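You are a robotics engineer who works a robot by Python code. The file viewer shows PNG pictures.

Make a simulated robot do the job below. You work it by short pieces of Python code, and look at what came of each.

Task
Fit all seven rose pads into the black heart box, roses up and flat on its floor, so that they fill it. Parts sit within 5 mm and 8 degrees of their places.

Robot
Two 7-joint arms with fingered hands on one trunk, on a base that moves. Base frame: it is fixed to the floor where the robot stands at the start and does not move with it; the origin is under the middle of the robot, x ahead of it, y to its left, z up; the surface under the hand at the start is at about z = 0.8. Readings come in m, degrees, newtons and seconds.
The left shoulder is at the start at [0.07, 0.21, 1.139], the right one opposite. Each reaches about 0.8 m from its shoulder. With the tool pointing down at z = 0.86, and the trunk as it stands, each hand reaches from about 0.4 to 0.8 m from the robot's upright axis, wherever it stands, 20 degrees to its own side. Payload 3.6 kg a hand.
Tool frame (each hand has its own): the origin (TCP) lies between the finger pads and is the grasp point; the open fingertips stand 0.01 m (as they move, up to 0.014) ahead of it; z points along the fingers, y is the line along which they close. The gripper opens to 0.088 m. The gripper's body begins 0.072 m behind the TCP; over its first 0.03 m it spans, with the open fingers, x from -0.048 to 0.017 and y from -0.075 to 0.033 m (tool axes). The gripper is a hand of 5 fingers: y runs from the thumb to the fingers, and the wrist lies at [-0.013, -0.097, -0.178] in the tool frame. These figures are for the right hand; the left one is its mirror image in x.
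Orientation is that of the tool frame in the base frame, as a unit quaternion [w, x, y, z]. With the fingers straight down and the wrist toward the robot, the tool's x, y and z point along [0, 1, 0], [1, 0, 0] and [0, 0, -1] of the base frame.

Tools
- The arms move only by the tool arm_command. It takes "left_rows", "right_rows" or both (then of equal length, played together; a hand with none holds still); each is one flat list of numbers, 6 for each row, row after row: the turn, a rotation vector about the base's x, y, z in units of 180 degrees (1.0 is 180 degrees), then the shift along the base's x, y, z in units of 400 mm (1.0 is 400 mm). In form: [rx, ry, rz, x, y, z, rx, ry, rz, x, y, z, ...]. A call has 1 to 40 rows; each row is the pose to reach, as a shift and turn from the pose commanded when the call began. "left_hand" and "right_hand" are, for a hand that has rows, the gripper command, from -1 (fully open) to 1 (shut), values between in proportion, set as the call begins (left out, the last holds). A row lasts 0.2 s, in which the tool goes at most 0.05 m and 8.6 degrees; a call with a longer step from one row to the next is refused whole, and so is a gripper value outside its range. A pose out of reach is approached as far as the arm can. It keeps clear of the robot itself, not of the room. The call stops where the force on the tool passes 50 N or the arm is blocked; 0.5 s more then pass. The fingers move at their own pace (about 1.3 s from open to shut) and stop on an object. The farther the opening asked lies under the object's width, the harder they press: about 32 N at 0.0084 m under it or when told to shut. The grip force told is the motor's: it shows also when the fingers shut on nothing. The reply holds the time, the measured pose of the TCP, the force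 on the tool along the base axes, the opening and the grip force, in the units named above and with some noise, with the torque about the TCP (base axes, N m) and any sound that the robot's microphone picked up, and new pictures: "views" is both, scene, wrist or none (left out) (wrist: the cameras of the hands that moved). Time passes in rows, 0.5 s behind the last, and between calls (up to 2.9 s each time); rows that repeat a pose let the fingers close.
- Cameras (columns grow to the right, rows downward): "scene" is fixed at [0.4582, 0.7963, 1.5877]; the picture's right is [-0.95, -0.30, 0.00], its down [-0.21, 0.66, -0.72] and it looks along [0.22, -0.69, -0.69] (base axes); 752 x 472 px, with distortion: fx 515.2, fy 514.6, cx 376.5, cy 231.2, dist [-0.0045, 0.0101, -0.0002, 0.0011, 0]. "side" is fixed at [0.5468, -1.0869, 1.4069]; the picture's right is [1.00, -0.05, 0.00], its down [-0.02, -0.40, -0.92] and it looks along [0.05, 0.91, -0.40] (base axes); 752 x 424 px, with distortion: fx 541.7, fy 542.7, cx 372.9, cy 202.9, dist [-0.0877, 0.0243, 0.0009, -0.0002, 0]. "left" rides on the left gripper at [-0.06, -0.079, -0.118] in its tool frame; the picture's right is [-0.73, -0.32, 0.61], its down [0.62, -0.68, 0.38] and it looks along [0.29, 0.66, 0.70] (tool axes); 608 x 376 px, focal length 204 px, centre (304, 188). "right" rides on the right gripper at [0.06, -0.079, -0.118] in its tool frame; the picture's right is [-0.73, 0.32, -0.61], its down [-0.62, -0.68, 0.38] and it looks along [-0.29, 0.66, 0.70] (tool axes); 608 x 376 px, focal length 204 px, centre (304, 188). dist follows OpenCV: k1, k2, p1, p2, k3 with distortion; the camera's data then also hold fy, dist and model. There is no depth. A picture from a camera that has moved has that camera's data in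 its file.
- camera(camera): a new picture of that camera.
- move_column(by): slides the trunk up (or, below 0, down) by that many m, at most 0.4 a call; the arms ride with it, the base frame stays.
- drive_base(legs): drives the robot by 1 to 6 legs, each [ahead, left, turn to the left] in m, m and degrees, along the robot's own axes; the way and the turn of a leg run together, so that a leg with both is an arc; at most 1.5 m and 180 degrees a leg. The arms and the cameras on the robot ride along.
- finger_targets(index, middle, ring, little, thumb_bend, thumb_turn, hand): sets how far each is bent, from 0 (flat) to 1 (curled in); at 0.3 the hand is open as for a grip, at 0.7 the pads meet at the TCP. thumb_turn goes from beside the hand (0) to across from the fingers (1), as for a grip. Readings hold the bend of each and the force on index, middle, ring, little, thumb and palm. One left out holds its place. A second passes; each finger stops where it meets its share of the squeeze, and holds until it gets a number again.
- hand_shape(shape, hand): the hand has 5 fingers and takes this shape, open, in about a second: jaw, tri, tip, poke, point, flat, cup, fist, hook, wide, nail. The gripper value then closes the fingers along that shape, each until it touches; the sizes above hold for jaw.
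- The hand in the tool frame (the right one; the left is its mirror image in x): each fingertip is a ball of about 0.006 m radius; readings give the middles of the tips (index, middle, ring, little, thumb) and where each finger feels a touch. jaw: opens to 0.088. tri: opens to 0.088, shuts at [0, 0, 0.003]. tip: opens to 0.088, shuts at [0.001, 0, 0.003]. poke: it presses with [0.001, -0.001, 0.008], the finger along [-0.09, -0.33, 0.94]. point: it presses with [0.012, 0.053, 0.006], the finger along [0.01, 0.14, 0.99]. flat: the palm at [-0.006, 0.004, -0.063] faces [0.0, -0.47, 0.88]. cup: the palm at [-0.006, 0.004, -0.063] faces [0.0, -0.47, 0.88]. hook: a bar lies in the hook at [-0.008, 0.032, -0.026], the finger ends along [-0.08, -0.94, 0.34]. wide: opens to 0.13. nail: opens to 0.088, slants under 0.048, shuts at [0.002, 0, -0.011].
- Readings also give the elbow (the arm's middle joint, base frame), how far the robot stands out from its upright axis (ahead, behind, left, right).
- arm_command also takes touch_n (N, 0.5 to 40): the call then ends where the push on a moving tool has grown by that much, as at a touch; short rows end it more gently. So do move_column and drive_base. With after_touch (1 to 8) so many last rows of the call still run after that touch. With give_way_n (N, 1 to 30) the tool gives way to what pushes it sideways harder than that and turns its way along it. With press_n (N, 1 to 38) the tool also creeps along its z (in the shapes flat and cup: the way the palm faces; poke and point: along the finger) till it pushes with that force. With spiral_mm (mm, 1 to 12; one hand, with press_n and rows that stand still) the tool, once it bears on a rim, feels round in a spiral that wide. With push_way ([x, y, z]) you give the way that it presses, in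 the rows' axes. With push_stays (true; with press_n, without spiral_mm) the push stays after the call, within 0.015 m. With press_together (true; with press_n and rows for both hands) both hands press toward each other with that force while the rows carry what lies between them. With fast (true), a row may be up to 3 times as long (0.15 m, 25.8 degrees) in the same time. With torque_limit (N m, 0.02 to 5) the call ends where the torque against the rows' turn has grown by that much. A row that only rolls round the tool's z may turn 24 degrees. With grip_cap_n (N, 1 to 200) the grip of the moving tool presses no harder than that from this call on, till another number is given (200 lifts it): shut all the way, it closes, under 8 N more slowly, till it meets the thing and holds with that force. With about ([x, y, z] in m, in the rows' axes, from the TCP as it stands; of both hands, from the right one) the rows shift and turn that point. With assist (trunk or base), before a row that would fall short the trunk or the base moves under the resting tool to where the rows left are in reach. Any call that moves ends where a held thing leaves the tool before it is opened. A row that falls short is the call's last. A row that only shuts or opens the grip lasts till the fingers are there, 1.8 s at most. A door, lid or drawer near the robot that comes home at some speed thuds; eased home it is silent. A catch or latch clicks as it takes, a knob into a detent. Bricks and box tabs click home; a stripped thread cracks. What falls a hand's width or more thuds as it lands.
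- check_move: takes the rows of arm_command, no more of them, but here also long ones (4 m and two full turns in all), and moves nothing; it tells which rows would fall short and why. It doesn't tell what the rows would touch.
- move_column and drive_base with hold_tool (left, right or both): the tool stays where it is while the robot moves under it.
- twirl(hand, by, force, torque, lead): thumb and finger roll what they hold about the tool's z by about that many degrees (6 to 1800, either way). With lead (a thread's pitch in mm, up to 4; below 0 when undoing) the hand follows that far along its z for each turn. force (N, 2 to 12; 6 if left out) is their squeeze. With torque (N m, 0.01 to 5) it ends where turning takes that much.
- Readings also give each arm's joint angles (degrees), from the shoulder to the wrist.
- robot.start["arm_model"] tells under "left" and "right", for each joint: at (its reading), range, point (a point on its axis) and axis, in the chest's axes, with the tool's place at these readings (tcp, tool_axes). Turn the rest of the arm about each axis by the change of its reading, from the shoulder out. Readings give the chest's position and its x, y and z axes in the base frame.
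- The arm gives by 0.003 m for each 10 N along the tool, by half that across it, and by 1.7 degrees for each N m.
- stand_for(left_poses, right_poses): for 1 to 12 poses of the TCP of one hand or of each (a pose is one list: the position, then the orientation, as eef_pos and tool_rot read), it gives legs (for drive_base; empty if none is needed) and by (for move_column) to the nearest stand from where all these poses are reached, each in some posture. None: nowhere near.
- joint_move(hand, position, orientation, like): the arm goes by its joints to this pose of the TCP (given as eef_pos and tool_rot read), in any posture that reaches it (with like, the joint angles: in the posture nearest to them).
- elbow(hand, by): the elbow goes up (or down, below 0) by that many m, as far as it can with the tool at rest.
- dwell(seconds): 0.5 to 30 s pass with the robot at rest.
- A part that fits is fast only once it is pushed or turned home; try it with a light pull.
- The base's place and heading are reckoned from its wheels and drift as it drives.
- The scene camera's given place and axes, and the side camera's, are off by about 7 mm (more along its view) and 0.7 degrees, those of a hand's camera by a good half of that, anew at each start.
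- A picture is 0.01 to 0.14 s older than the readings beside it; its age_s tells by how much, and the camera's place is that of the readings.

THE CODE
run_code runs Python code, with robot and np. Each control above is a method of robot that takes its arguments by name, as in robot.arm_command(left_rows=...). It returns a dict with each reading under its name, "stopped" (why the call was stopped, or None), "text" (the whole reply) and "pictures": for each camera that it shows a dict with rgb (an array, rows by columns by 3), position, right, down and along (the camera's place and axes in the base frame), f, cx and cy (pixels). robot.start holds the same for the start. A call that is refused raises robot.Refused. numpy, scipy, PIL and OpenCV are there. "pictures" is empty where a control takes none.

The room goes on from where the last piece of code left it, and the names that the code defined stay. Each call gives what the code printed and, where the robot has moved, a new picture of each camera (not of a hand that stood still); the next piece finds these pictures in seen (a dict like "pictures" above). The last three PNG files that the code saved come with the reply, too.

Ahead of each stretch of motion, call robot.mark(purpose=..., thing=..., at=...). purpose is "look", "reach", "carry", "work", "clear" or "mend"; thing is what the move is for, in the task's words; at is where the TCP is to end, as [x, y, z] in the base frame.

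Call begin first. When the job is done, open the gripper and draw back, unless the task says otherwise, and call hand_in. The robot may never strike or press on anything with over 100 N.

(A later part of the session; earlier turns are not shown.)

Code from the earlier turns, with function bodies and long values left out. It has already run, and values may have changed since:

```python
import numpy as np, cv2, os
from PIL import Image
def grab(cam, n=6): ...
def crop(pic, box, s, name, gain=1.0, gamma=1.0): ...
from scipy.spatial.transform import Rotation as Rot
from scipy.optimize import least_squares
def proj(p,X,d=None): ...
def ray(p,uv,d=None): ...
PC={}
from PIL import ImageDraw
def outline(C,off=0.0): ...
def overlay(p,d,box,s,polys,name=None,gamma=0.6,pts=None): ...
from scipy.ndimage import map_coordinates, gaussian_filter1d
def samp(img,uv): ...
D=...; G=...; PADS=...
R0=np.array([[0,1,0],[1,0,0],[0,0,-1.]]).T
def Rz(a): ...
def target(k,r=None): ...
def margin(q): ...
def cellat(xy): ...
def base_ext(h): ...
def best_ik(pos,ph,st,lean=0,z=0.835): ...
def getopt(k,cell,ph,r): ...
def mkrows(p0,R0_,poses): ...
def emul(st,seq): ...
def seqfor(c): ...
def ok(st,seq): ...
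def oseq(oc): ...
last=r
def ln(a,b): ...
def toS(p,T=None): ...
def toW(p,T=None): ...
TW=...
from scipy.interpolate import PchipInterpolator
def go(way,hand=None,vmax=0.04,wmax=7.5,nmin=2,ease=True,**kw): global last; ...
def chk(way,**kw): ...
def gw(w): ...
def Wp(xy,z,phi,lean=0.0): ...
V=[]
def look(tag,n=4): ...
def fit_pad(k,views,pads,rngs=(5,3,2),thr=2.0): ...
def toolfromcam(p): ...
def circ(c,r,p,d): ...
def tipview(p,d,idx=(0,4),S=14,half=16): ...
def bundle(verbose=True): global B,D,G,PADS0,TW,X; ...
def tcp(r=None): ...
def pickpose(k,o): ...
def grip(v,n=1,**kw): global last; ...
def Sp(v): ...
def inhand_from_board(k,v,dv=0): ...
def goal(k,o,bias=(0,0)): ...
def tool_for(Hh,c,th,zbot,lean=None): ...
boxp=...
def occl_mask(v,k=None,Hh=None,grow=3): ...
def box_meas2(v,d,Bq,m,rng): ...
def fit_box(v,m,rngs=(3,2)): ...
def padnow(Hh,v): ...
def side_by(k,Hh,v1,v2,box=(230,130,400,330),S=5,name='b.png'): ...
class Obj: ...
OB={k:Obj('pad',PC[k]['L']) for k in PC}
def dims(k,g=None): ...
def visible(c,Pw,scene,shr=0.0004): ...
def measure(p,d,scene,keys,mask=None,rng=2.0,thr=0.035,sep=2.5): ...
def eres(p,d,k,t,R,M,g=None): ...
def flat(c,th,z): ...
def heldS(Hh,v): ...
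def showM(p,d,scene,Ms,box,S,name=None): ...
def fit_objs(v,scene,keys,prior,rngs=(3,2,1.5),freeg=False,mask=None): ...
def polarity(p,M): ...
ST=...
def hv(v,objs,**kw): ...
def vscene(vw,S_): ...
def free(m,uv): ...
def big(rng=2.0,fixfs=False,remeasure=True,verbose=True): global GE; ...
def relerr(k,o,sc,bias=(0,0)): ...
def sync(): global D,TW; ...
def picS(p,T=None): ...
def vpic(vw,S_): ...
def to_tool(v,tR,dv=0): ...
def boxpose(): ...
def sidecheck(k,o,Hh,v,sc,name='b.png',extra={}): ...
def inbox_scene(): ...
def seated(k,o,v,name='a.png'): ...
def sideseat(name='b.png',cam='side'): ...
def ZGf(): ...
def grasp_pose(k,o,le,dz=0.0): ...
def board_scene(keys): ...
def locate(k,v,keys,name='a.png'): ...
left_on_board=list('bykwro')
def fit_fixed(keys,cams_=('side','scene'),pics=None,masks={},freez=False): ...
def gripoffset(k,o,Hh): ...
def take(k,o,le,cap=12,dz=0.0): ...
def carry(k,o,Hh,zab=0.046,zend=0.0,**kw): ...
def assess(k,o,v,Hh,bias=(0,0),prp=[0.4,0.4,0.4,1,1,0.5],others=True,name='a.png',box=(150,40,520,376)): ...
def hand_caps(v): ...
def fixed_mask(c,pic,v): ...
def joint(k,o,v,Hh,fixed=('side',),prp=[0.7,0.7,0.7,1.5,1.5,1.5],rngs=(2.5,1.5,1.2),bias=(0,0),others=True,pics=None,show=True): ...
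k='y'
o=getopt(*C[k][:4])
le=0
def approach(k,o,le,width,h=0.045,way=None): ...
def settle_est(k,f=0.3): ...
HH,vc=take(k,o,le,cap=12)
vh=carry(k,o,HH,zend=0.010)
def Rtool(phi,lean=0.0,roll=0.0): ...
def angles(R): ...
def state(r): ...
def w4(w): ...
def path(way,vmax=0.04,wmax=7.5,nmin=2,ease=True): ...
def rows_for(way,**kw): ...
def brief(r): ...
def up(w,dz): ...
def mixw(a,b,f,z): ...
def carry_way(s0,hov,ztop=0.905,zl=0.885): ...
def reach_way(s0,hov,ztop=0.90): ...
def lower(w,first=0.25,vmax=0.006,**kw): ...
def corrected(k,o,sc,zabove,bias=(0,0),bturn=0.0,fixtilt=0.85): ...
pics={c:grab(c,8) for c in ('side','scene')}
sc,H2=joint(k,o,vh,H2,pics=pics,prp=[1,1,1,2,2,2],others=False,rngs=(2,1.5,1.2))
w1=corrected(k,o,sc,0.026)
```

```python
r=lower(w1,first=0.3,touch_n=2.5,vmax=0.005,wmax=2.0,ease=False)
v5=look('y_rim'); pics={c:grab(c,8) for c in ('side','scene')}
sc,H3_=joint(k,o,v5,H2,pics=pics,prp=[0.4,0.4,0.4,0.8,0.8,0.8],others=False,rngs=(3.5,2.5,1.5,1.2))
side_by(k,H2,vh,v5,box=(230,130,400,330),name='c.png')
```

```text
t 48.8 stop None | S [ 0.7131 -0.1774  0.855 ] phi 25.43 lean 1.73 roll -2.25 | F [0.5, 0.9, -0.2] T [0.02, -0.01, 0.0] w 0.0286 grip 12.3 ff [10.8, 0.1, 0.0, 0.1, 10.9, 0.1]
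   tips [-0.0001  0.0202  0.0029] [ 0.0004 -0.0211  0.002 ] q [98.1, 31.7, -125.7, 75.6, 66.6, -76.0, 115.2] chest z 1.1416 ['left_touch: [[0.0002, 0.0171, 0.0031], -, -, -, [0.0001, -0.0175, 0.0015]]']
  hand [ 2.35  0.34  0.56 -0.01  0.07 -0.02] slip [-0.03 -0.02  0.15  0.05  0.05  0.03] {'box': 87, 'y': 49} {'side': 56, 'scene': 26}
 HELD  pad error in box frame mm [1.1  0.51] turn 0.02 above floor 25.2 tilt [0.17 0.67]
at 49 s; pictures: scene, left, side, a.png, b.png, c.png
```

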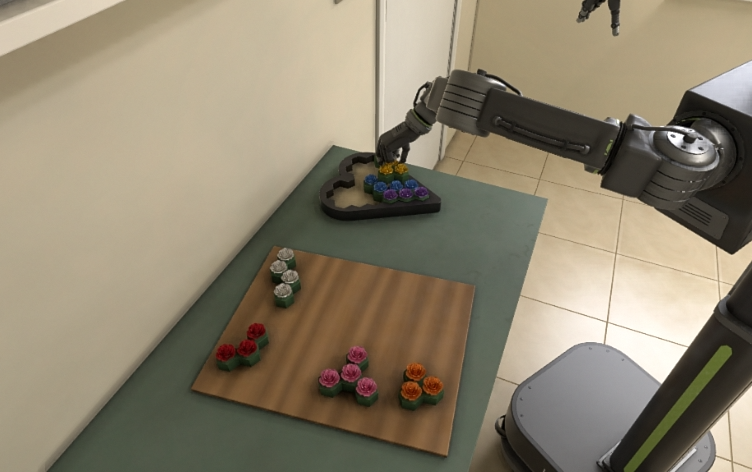

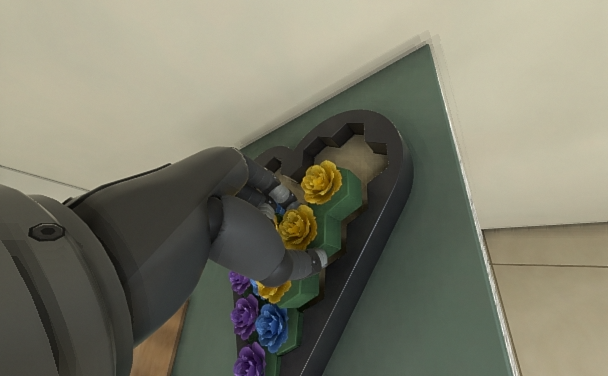

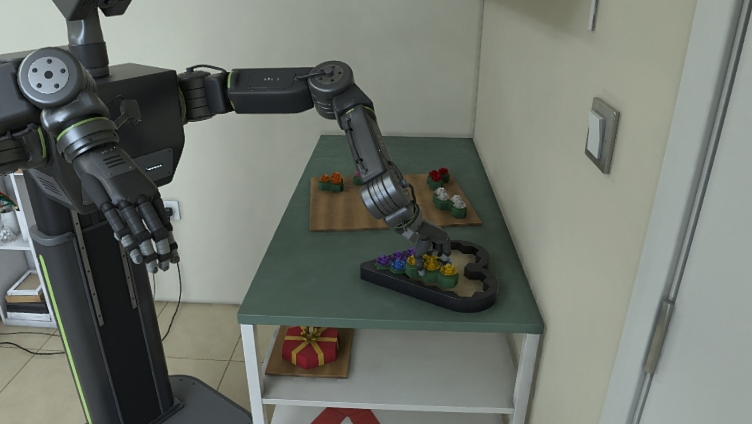

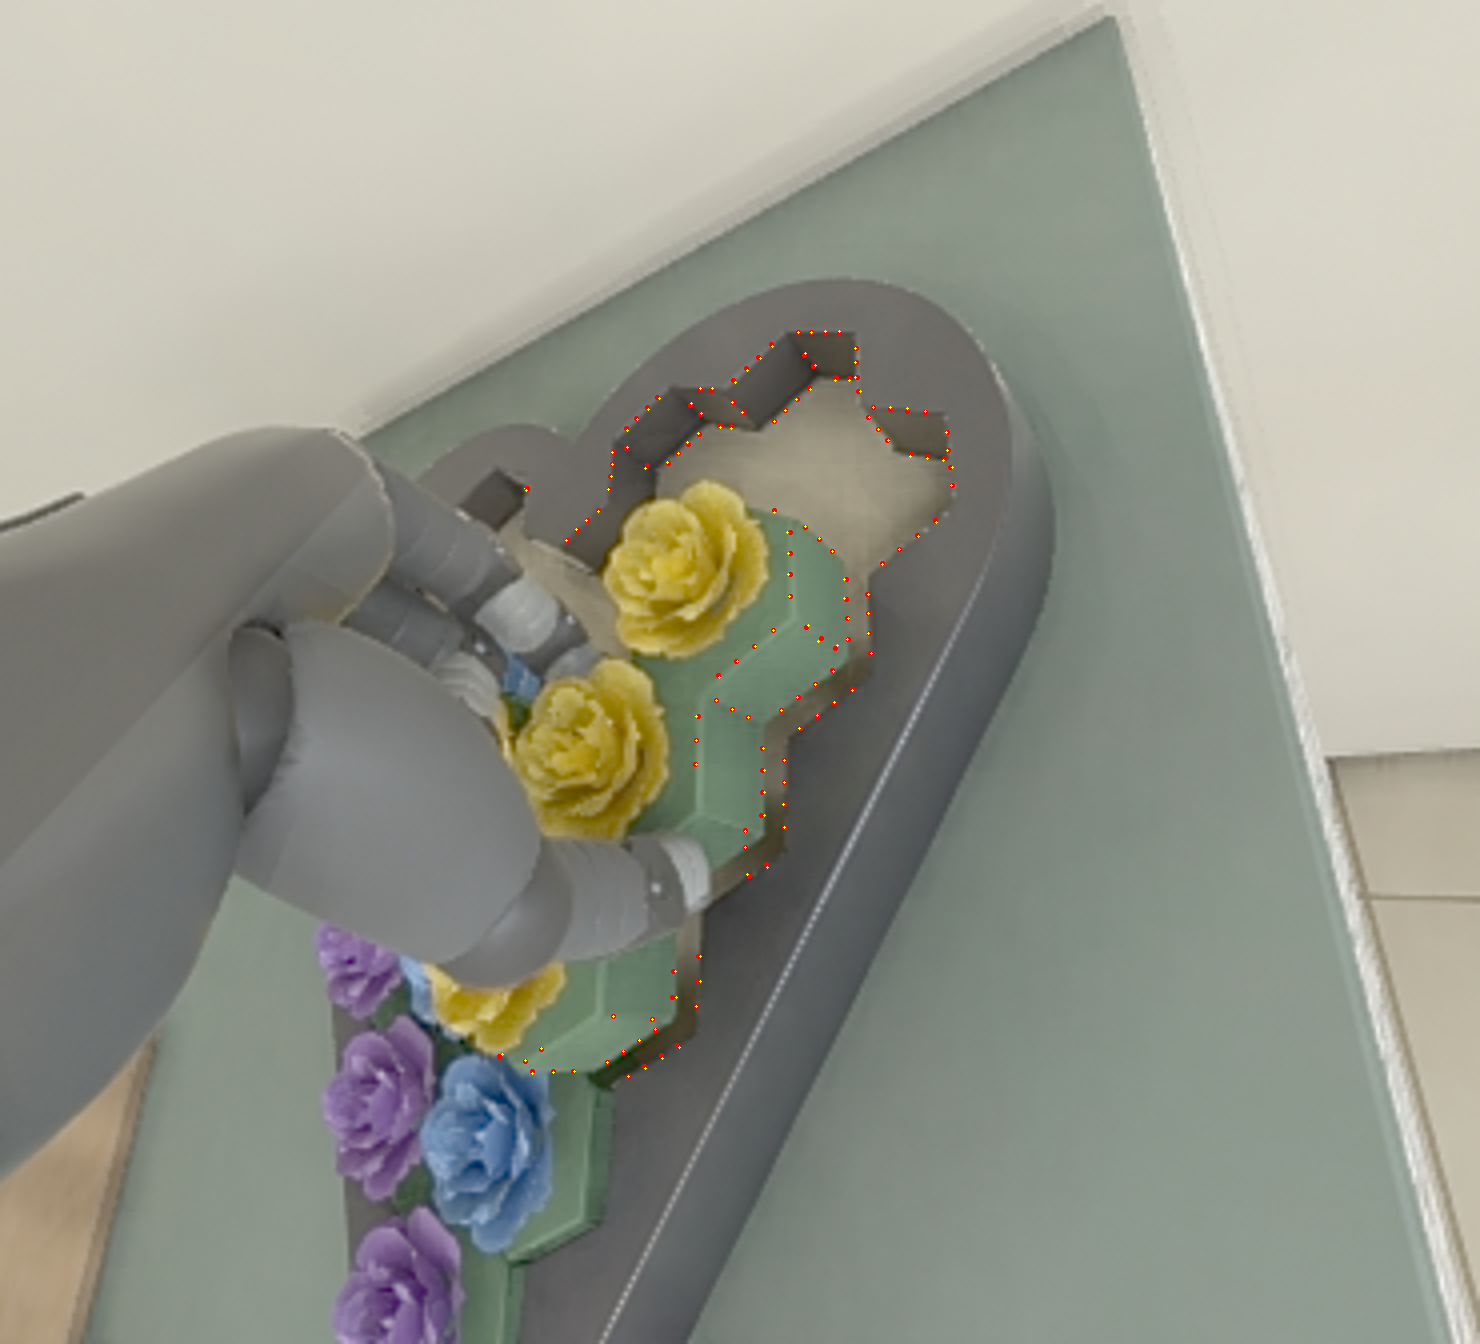

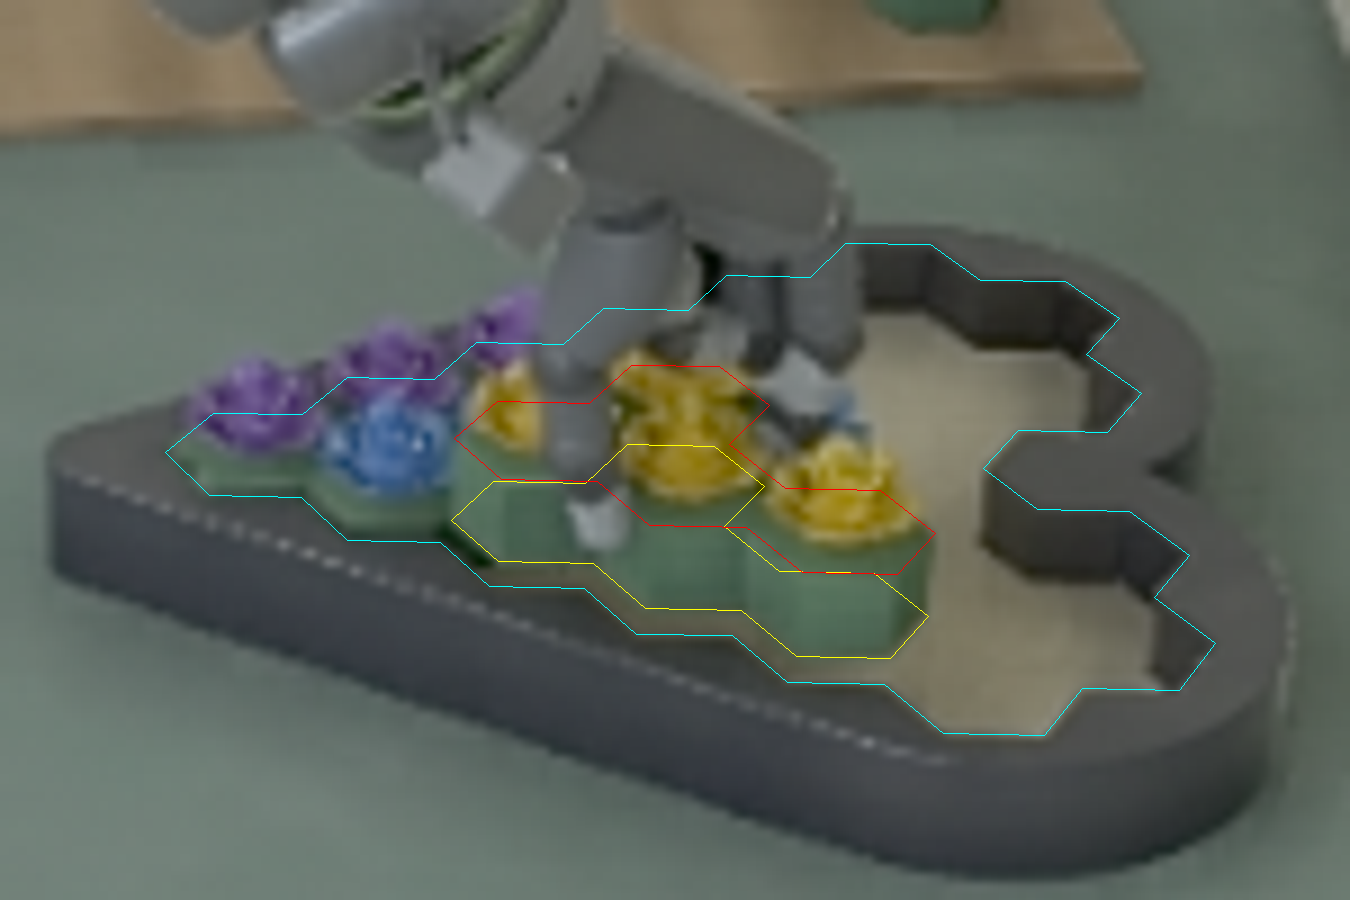

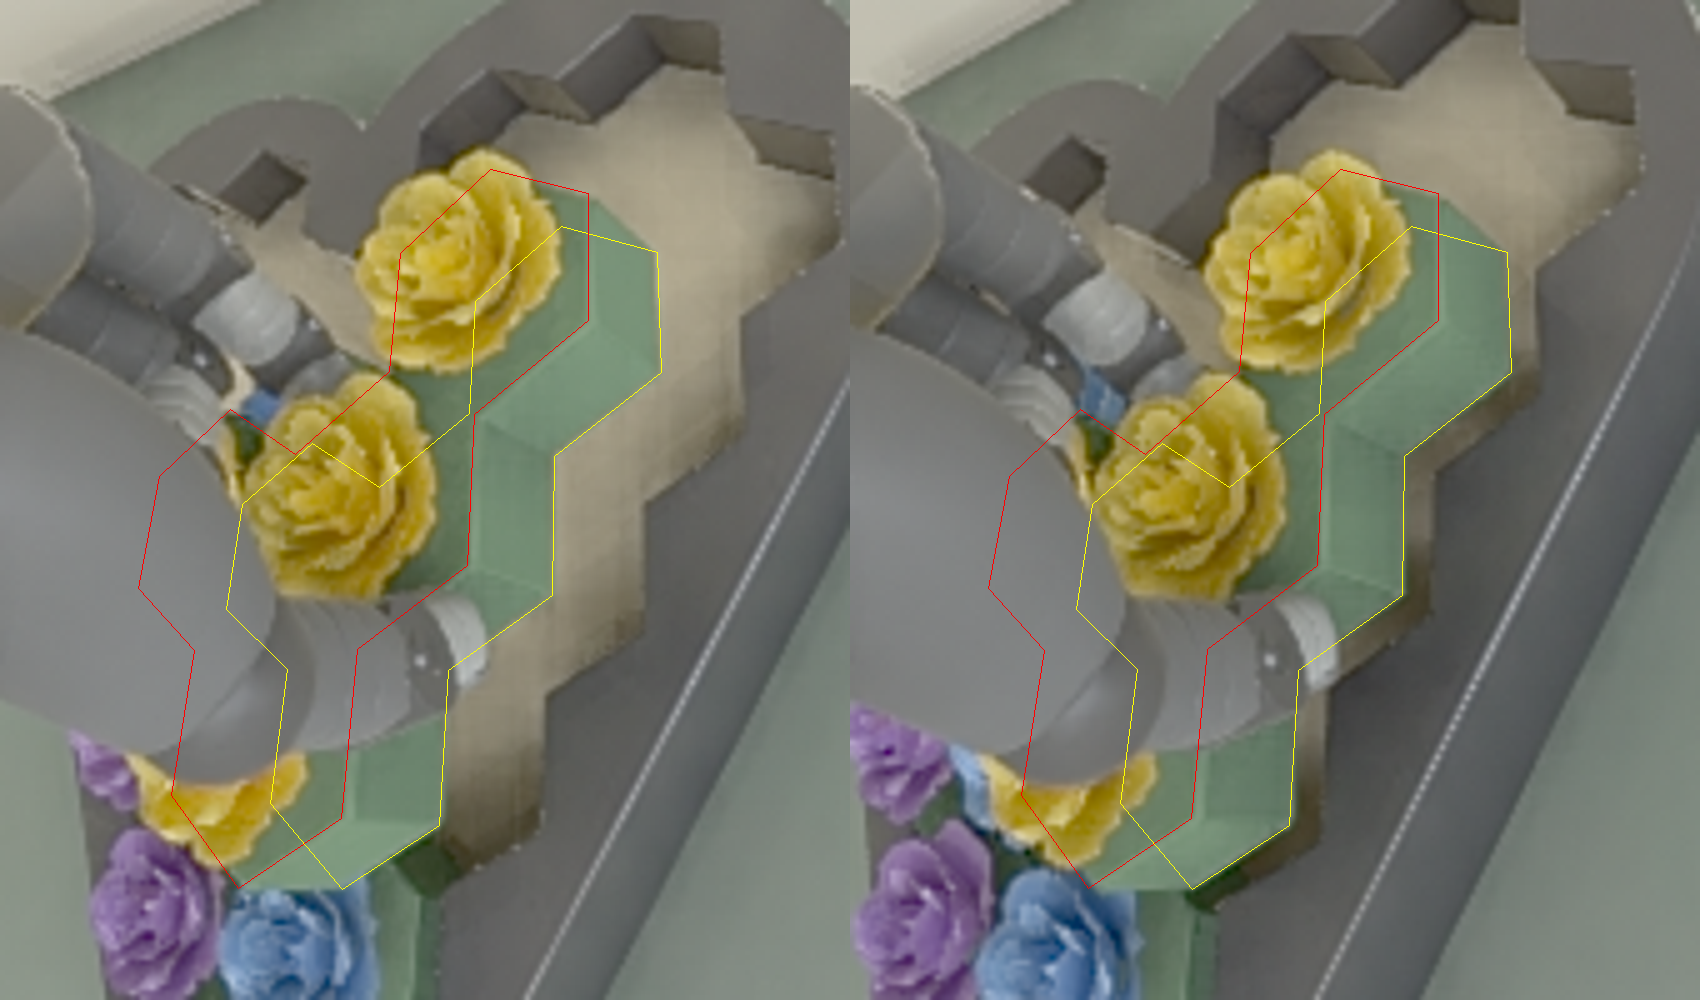

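```python
_measure=measure
def measure(p,d,scene,keys,mask=None,rng=2.0,thr=0.035,sep=2.5,notop=None):
    out=_measure(p,d,scene,keys,mask,rng,thr,sep); notop=(p['f']<300) if notop is None else notop
    if notop:
        for k,M in out.items():
            if k!='box' and len(M): out[k]=M[OB[k].E[M[:,0].astype(int),4]<0.99]
    return out
def chroma(img,k):
    L=np.log(np.clip(img,0,255)+6.0); c=np.stack([L[...,0]-L[...,1],L[...,2]-L[...,1]],-1)
    return np.concatenate([c,(0.5 if k=='w' else 0.0)*L.mean(-1,keepdims=True)],-1)
def rose_search(img,k,u,nn,rng):
    ts=np.arange(-rng-2,rng+2.01,0.1); f=chroma(samp(img,u[:,None]+ts[None,:,None]*nn[:,None]),k)
    f=samp(img,u[:,None]+ts[None,:,None]*nn[:,None]); f=f/(f.sum(-1,keepdims=True)+12)*3 if k!='w' else f/120
    g=np.linalg.norm(gaussian_filter1d(f,6,axis=1,order=1,mode='nearest')*10,axis=-1); w=np.abs(ts)<=rng; i=np.where(w[None],g,-1).argmax(1)
    return ts[i],np.where(np.abs(ts[i])<rng-0.15,g[np.arange(len(i)),i],0)
def rose_ref(k,v,pose):
    p=picS(v); d=D['left']; img=v['rgb']; t,R=pose; cen=proj(p,np.c_[PC[k]['L'],np.full(len(PC[k]['L']),0.031)]@R.T+t,d); hm=occl_mask(v,grow=2)
    cen_ok=[c for c in cen if free(hm,c[None])[0]] or list(cen[:1]); ch=chroma(cv2.GaussianBlur(img,(0,0),0.7),k)
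    ref=np.median(np.concatenate([ch[int(c[1])-6:int(c[1])+7,int(c[0])-6:int(c[0])+7].reshape(-1,3) for c in cen_ok]),0)
    if k=='w': m=(np.linalg.norm(ch[...,:2]-ref[:2],axis=-1)<0.17)&(ch[...,2]>ref[2]-0.35)
    else: m=(ch[...,:2]@ref[:2])/(ref[:2]@ref[:2])>0.62; m&=np.abs(ch[...,0]*ref[1]-ch[...,1]*ref[0])/np.linalg.norm(ref[:2])<0.45
    near=np.zeros(m.shape,np.uint8); a=np.radians(np.arange(0,360,20))
    for c in PC[k]['L']:
        P=np.r_[np.c_[c[0]+0.019*np.cos(a),c[1]+0.019*np.sin(a),0*a+0.026],np.c_[c[0]+0.019*np.cos(a),c[1]+0.019*np.sin(a),0*a+0.036],np.c_[c[0]+0.011*np.cos(a),c[1]+0.011*np.sin(a),0*a+0.042]]
        cv2.fillConvexPoly(near,cv2.convexHull(proj(p,P@R.T+t,d).round().astype(np.int32)),1)
    m=cv2.morphologyEx(cv2.morphologyEx((m&(near>0)).astype(np.uint8),cv2.MORPH_CLOSE,np.ones((3,3))),cv2.MORPH_OPEN,np.ones((3,3)))
    cs,_=cv2.findContours(m,cv2.RETR_EXTERNAL,cv2.CHAIN_APPROX_NONE); u=np.concatenate([c[::3,0] for c in cs if len(c)>20])+0.5
    sm=cv2.GaussianBlur(m.astype(float),(0,0),1.5); gy,gx=np.gradient(sm); nn=-np.c_[gx[u[:,1].astype(int),u[:,0].astype(int)],gy[u[:,1].astype(int),u[:,0].astype(int)]]; ln=np.linalg.norm(nn,axis=1); ok=ln>0.12; u=u[ok]; nn=nn[ok]/ln[ok,None]
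    tt,g=rose_search(img,k,u,nn,1.8); u=u+tt[:,None]*nn; ok=(g>0.06)&free(hm,u); u=u[ok]; nn=nn[ok]
    c,rr=ray(p,u,d); cl=(c-t)@R; rl=rr@R; L=cl+rl*((0.030-cl[2])/rl[:,2])[:,None]
    return dict(L=L,n=nn)
def rose_meas(k,ref,p,pose,hm,rng):
    u=proj(p,ref['L']@pose[1].T+pose[0],D['left']); tt,g=rose_search(p['rgb'],k,u,ref['n'],rng); ok=(g>0.05)&free(hm,u)
    return np.c_[np.arange(len(u)),u+tt[:,None]*ref['n'],ref['n']][ok]
def rose_res(ref,p,pose,M): return ((proj(p,ref['L'][M[:,0].astype(int)]@pose[1].T+pose[0],D['left'])-M[:,1:3])*M[:,3:5]).sum(1)
RREF={}
def make_ref(k,v,guess):
    s1,M1=fit_objs(v,{k:guess},[k],{k:[3,3,0.5,0.03,0.03,2]},rngs=(3,2,1.5)); RREF[k]=rose_ref(k,v,s1[k]); RREF[k]['H']=to_tool(v,s1[k]); print('  rose points',len(RREF[k]['L']),'grip point',gripoffset(k,o,RREF[k]['H'])); return s1[k]
def joint(k,o,v,Hh,fixed=('side','scene'),prp=[0.7,0.7,0.7,1.5,1.5,1.5],rngs=(3.5,2.5,1.5,1.2),bias=(0,0),pics=None,show=True,box=(150,40,520,376)):
    pics={c:grab(c,8) for c in fixed} if pics is None else pics; masks={c:fixed_mask(c,pics[c],v) for c in pics}; hm=occl_mask(v,grow=2); p=picS(v)
    h0=heldS(Hh,v); pv_=Sp(v)[0]; x=np.zeros(12)
    def sc(x,handview=False):
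        Rh=Rot.from_rotvec(np.radians(x[3:6])).as_matrix(); Rs=Rot.from_rotvec(np.radians(x[9:12])).as_matrix()
        s={'box':boxpose()}; s.update(inbox_scene()); t=pv_+x[6:9]/1000+Rs@(h0[0]-pv_)
        s[k]=(pv_+x[:3]/1000+Rh@(t-pv_),Rh@Rs@h0[1])
        if handview: s={a:(pv_+Rh.T@(t-pv_-x[:3]/1000),Rh.T@R) for a,(t,R) in s.items()}
        return s
    pr=np.r_[1.5,1.5,1.0,0.08,0.08,0.15,prp]
    for rng in rngs:
        Mh=measure(p,D['left'],sc(x,True),['box',k],hm,rng); Ms={c:measure(pics[c],D[c],sc(x),[k],masks[c],min(rng,1.5),sep=2.0) for c in pics}
        po={c:polarity(pics[c],Ms[c][k]) for c in pics}; Mr=rose_meas(k,RREF[k],p,sc(x,True)[k],hm,rng)
        def f(x):
            s=sc(x,True); r=[eres(p,D['left'],a,*s[a],M)/0.25 for a,M in Mh.items()]+[rose_res(RREF[k],p,s[k],Mr)/0.35]; s=sc(x)
            r+=[(eres(pics[c],D[c],k,*s[k],Ms[c][k])+ST['pol'][c]*po[c]*np.clip(Ms[c][k][:,5]/0.2,0.4,1))/0.22 for c in pics if len(Ms[c][k])]
            r=np.concatenate(r); return np.r_[np.sign(r)*1.5*np.sqrt(np.log1p((r/1.5)**2)),x/pr]
        s=least_squares(f,x); x=s.x
    S_=sc(x); Sh=sc(x,True)
    print('  hand',x[:6].round(2),'slip',x[6:12].round(2),{a:len(M) for a,M in Mh.items()},'rose',len(Mr),'%.2f'%np.median(np.abs(rose_res(RREF[k],p,Sh[k],Mr))),{c:len(Ms[c][k]) for c in pics})
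    print(' HELD',end=''); relerr(k,o,S_,bias)
    if show:
        im=showM(p,D['left'],Sh,Mh,box,4); dr=ImageDraw.Draw(im)
        for a in (proj(p,RREF[k]['L'][Mr[:,0].astype(int)]@Sh[k][1].T+Sh[k][0],D['left'])-box[:2])*4: dr.ellipse([a[0]-1.5,a[1]-1.5,a[0]+1.5,a[1]+1.5],fill='cyan')
        im.save('a.png')
        for c in list(pics)[:1]:
            O=outline(PC[k]['L'],G['off']); pol=[(np.c_[O,np.full(len(O),z)]@S_[k][1].T+S_[k][0],col) for z,col in ((0,'yellow'),(G['h'],'red'))]
            overlay(pics[c],D[c],(355,215,505,315),9,pol+boxp()[:1],'b.png')
    return Sh,to_tool(v,Sh[k])
vg=[v for v in V if v['tag']=='y_grasp'][0]
make_ref(k,vg,flat(np.array([0.5416,0.2091]),32.8,G['zb']))
sc,H3_=joint(k,o,v5,HH,pics=pics,prp=[1,1,1,3,3,3])
sc,H3_=joint(k,o,v5,H3_,pics=pics,prp=[1,1,1,3,3,3]); print(gripoffset(k,o,H3_))
_=joint(k,o,v5,H3_,pics={},prp=[1,1,1,3,3,3],show=False)
```

```text
y 28 d [-0.07  0.1   0.63  0.    0.    0.05] sd [0.06 0.14 0.41 0.03 0.03 0.16] med px 0.18
  rose points 35 grip point [-0.0006 -0.0007  0.0206]
  hand [ 2.59  0.62  0.22 -0.07  0.03 -0.1 ] slip [-0.67 -0.53  0.21  1.38 -2.13  1.33] {'box': 89, 'y': 29} rose 16 0.77 {'side': 38, 'scene': 15}
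 HELD  pad error in box frame mm [1.7  1.29] turn -0.03 above floor 25.9 tilt [-3.   -4.26]
  hand [ 2.6   0.6   0.24 -0.06  0.04 -0.08] slip [-0.02 -0.02  0.01  0.05 -0.06 -0.01] {'box': 89, 'y': 29} rose 16 0.72 {'side': 38, 'scene': 15}
 HELD  pad error in box frame mm [1.71 1.27] turn -0.03 above floor 25.9 tilt [-3.04 -4.32]
[-0.0007 -0.0012  0.0197]
  hand [ 2.68  0.6   0.03 -0.02  0.   -0.07] slip [-0.12 -0.15 -0.14  1.17 -0.57  0.15] {'box': 89, 'y': 29} rose 15 0.30 {}
 HELD  pad error in box frame mm [1.82 1.55] turn 0.06 above floor 25.7 tilt [-3.53 -5.59]
at 49 s; pictures: a.png, b.png
```

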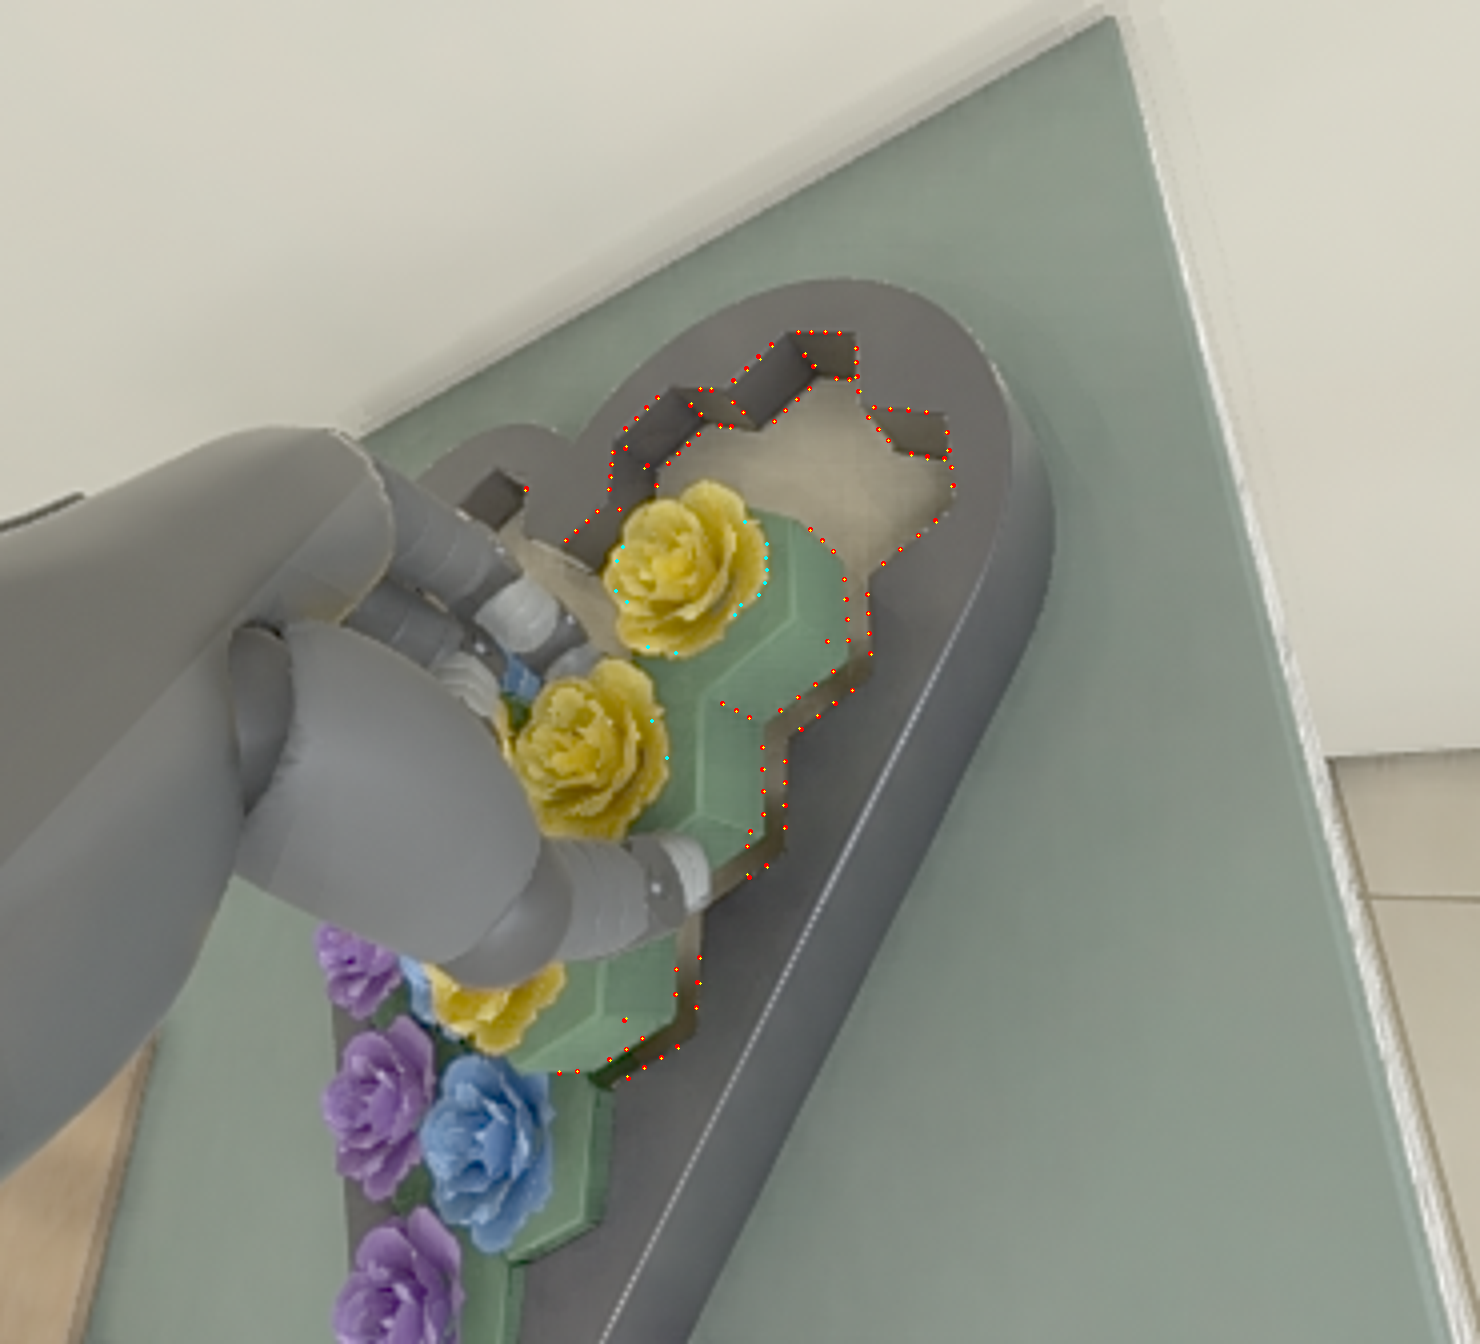

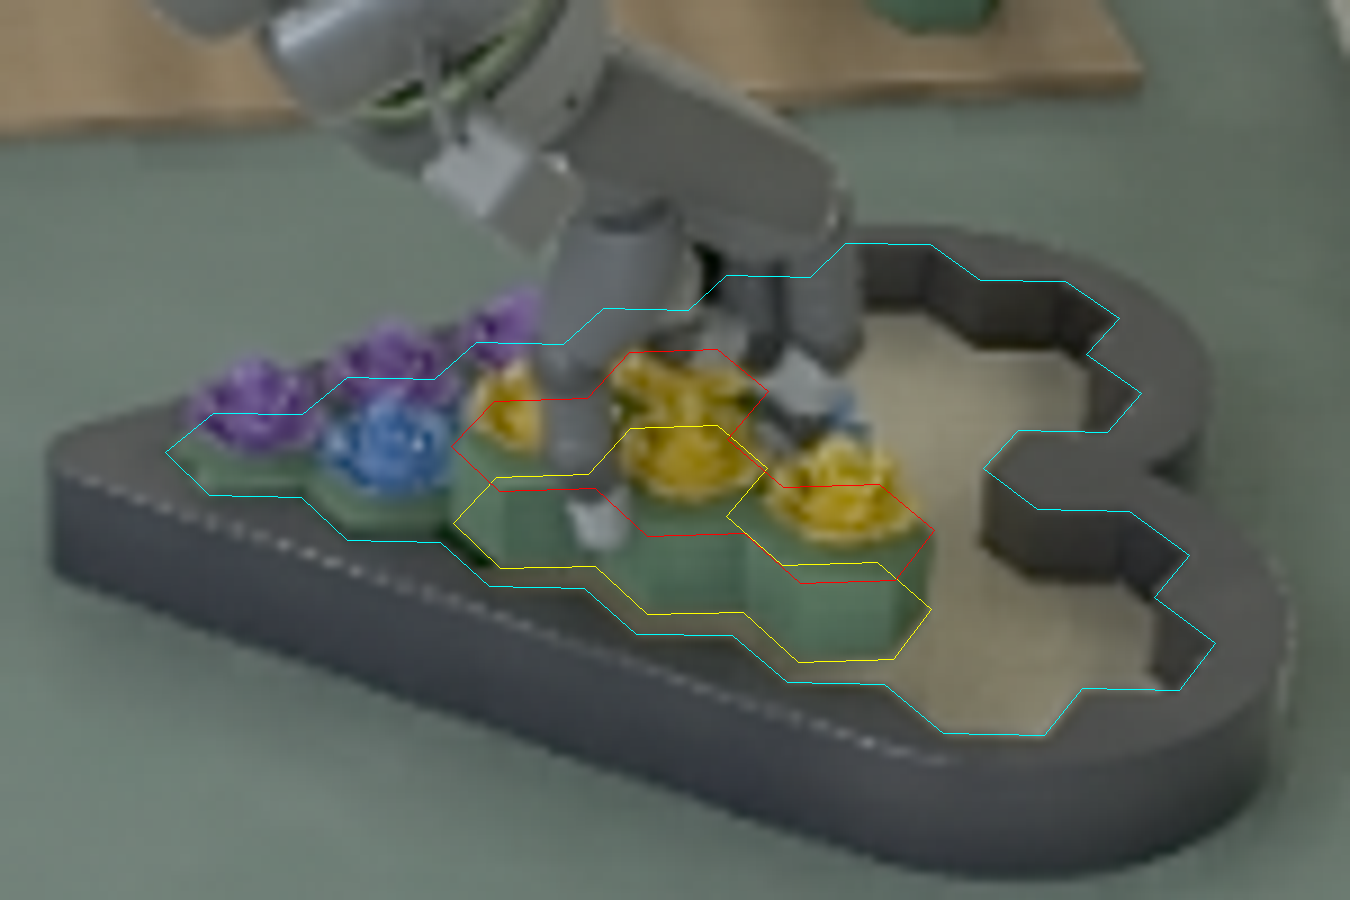

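```python
def inworld(sc,k):
    Rr=boxpose()[1]@sc['box'][1].T; return (boxpose()[0]+Rr@(sc[k][0]-sc['box'][0]),Rr@sc[k][1])
def padpol(k,pose):
    O=outline(PC[k]['L'],G['off']); return [(np.c_[O,np.full(len(O),z)]@pose[1].T+pose[0],col) for z,col in ((0,'yellow'),(G['h'],'red'))]
sA=dict(sc); sA[k]=heldS(H2,v5)
ims=[]
for s_ in (sA,sc):
    pose=inworld(s_,k); ims.append(np.array(overlay(pics['scene'],D['scene'],(368,152,418,192),16,padpol(k,pose),pts=np.c_[PC[k]['L'],np.full(4,0.031)]@pose[1].T+pose[0])))
ims2=[]
for s_ in (sA,sc):
    pose=inworld(s_,k); ims2.append(np.array(overlay(pics['side'],D['side'],(400,248,464,293),12,padpol(k,pose),pts=np.c_[PC[k]['L'],np.full(4,0.031)]@pose[1].T+pose[0]).resize((800,562))))
Image.fromarray(np.vstack([np.hstack(ims),np.hstack(ims2)])).save('a.png')
Image.fromarray(np.hstack([np.array(crop(v,(250,150,370,320),7,None,gamma=0.5)) for v in (vg,v5)])).save('b.png')
```

```text
at 49 s; pictures: a.png, b.png
```

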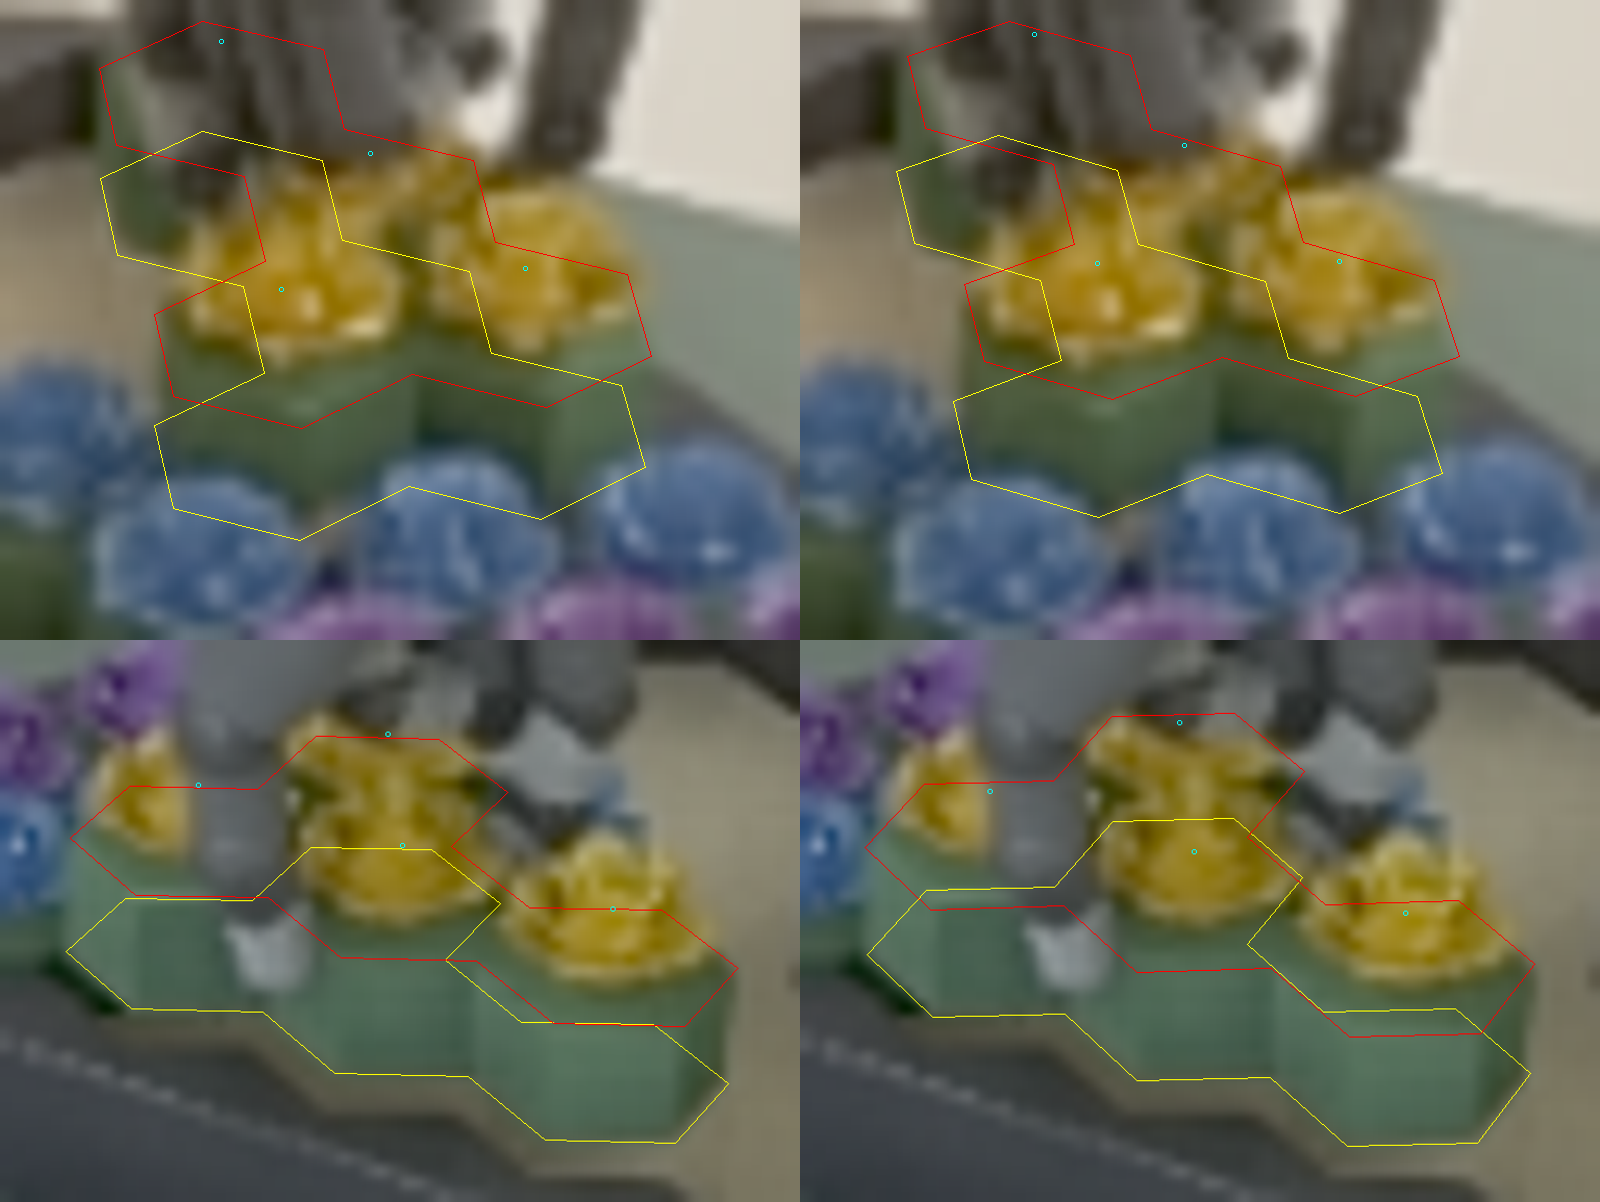

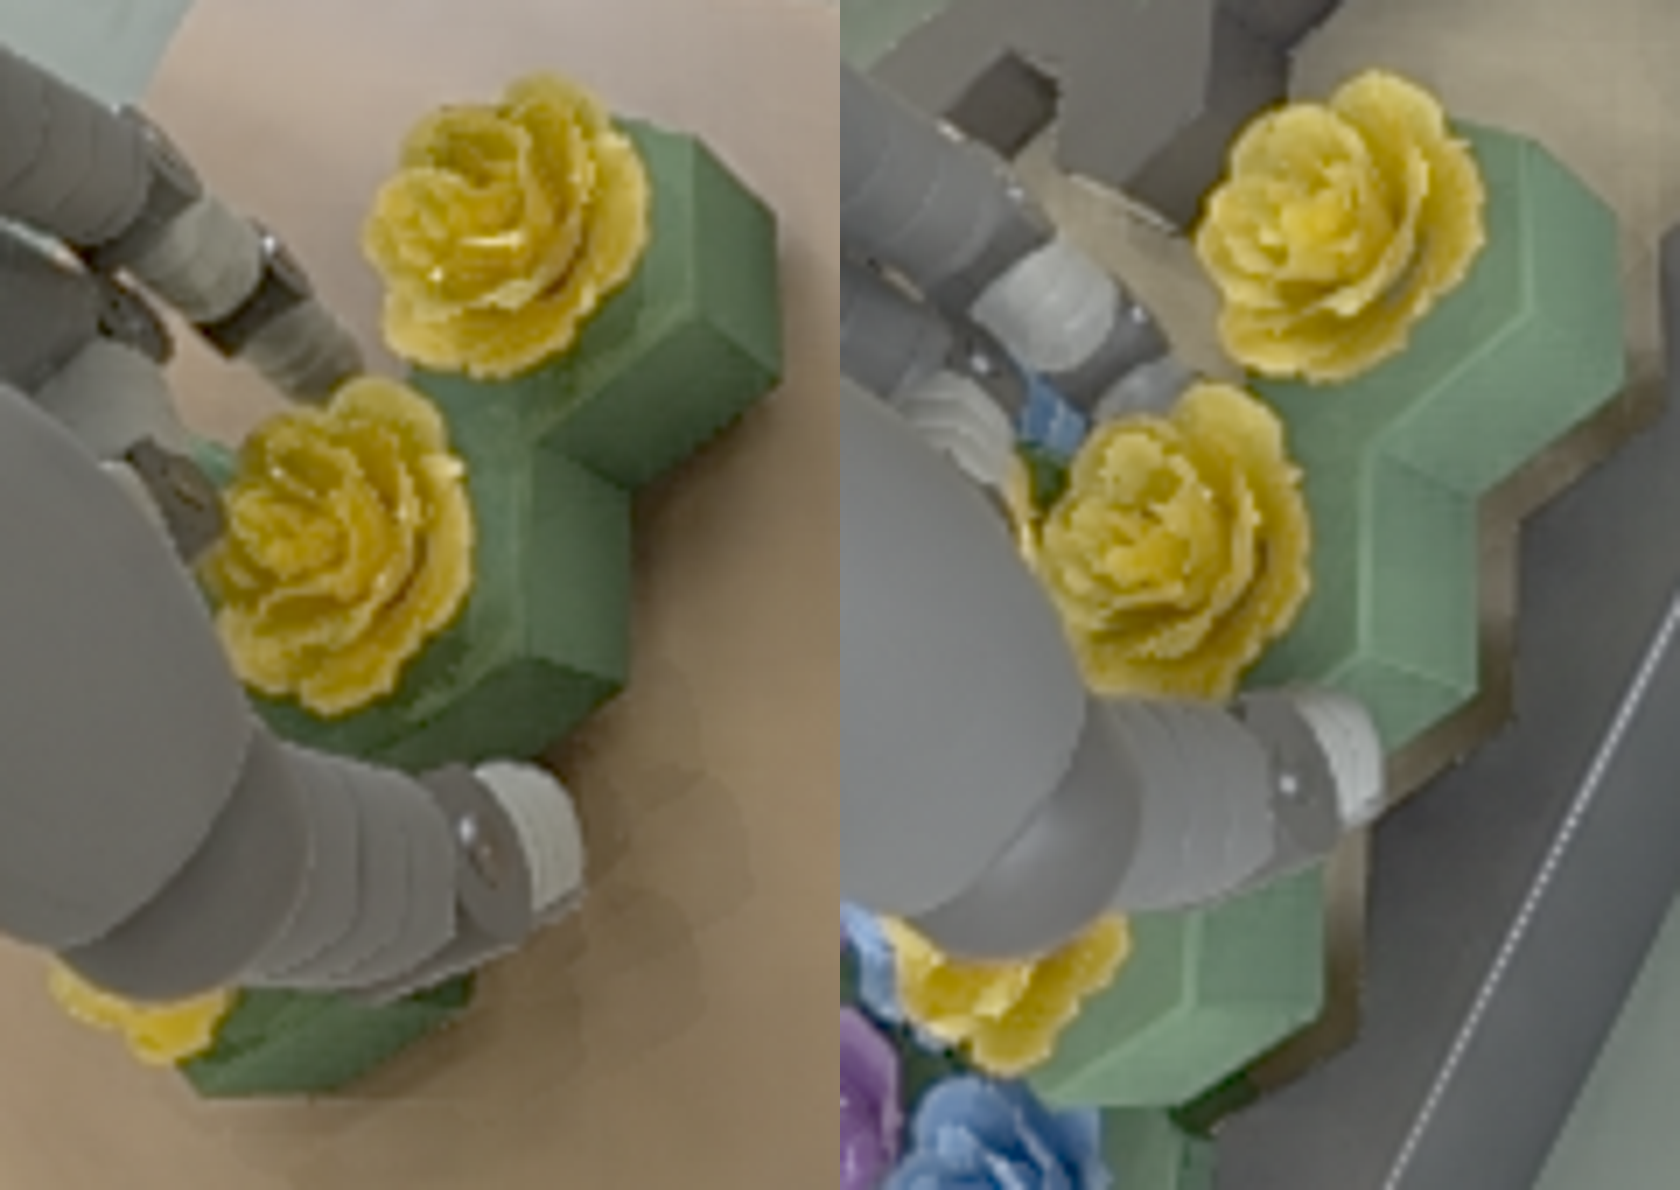

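```python
def rose_ref(k,v,pose,name=None):
    p=picS(v); d=D['left']; img=v['rgb']; t,R=pose; hm=occl_mask(v,grow=1); S=3; a=np.radians(np.arange(0,360,15))
    big_=cv2.resize(np.clip(255*(np.clip(img,0,255)/255)**0.6,0,255).astype(np.uint8),None,fx=S,fy=S,interpolation=cv2.INTER_CUBIC)
    def hull(rings):
        m=np.zeros(big_.shape[:2],np.uint8)
        for c in PC[k]['L']:
            P=np.vstack([np.c_[c[0]+r*np.cos(a),c[1]+r*np.sin(a),0*a+z] for r,z in rings]); cv2.fillConvexPoly(m,cv2.convexHull((proj(p,P@R.T+t,d)*S).round().astype(np.int32)),1)
        return m>0
    near=hull([(0.0185,0.026),(0.0185,0.034),(0.013,0.041)]); mid=hull([(0.015,0.029),(0.010,0.037)]); core=hull([(0.0125,0.029),(0.008,0.036)]); hb=cv2.resize(hm,None,fx=S,fy=S,interpolation=cv2.INTER_NEAREST)>0
    gm_=np.full(near.shape,cv2.GC_BGD,np.uint8); gm_[near]=cv2.GC_PR_BGD; gm_[mid&~hb]=cv2.GC_PR_FGD; gm_[core&~hb]=cv2.GC_FGD
    ys,xs=np.where(near); y0,y1,x0,x1=max(ys.min()-25,0),ys.max()+25,max(xs.min()-25,0),xs.max()+25
    sub=gm_[y0:y1,x0:x1].copy(); cv2.grabCut(np.ascontiguousarray(big_[y0:y1,x0:x1]),sub,None,np.zeros((1,65)),np.zeros((1,65)),4,cv2.GC_INIT_WITH_MASK)
    m=np.zeros(near.shape,np.uint8); m[y0:y1,x0:x1]=(sub==cv2.GC_FGD)|(sub==cv2.GC_PR_FGD)
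    cs,_=cv2.findContours(m,cv2.RETR_EXTERNAL,cv2.CHAIN_APPROX_NONE); ui=np.concatenate([c[::7,0] for c in cs if len(c)>40])
    sm=cv2.GaussianBlur(m.astype(float),(0,0),3.5); gy,gx=np.gradient(sm); nn=-np.c_[gx[ui[:,1],ui[:,0]],gy[ui[:,1],ui[:,0]]]; ln=np.linalg.norm(nn,axis=1); ok=ln>0.07; u=(ui[ok]+0.5)/S; nn=nn[ok]/ln[ok,None]
    tt,g=rose_search(img,k,u,nn,1.3); u=u+tt[:,None]*nn; ok=(g>0.04)&free(hm,u); u=u[ok]; nn=nn[ok]
    c,rr=ray(p,u,d); cl=(c-t)@R; rl=rr@R; L=cl+rl*((0.030-cl[2])/rl[:,2])[:,None]
    if name:
        im=crop(v,(230,100,420,350),5,None,gamma=0.5); dr=ImageDraw.Draw(im)
        for q in (u-(230,100))*5: dr.ellipse([q[0]-2,q[1]-2,q[0]+2,q[1]+2],fill='cyan')
        im.save(name)
    return dict(L=L,n=nn)
def make_ref(k,v,guess,name='c.png'):
    s1,M1=fit_objs(v,{k:guess},[k],{k:[3,3,0.5,0.03,0.03,2]},rngs=(3,2,1.5)); RREF[k]=rose_ref(k,v,s1[k],name); RREF[k]['H']=to_tool(v,s1[k]); print('  rose points',len(RREF[k]['L']),'grip point',gripoffset(k,o,RREF[k]['H'])); return s1[k]
make_ref(k,vg,flat(np.array([0.5416,0.2091]),32.8,G['zb']))
sc,H3_=joint(k,o,v5,H2,pics=pics,prp=[1,1,1,3,3,3],rngs=(3.5,2.5,2,1.5,1.2))
print(gripoffset(k,o,H3_))
_=joint(k,o,v5,H3_,pics={},prp=[1,1,1,3,3,3],show=False)
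```

```text
y 28 d [-0.07  0.1   0.63  0.    0.    0.05] sd [0.06 0.14 0.41 0.03 0.03 0.16] med px 0.18
  rose points 35 grip point [-0.0006 -0.0007  0.0206]
  hand [ 2.48  0.51  0.38 -0.09  0.05 -0.07] slip [-0.4  -0.55  0.29  1.76 -1.67 -0.01] {'box': 87, 'y': 31} rose 19 0.53 {'side': 55, 'scene': 24}
 HELD  pad error in box frame mm [1.46 0.75] turn -0.08 above floor 25.4 tilt [-1.43 -1.1 ]
[-0.001  -0.0016  0.0198]
  hand [ 2.69  0.62  0.   -0.02  0.   -0.08] slip [-0.71 -1.29  1.92  0.21 -1.46 -0.79] {'box': 87, 'y': 26} rose 25 0.24 {}
 HELD  pad error in box frame mm [ 1.69 -0.33] turn -0.90 above floor 27.0 tilt [-2.93 -1.47]
at 49 s; pictures: c.png, a.png, b.png
```

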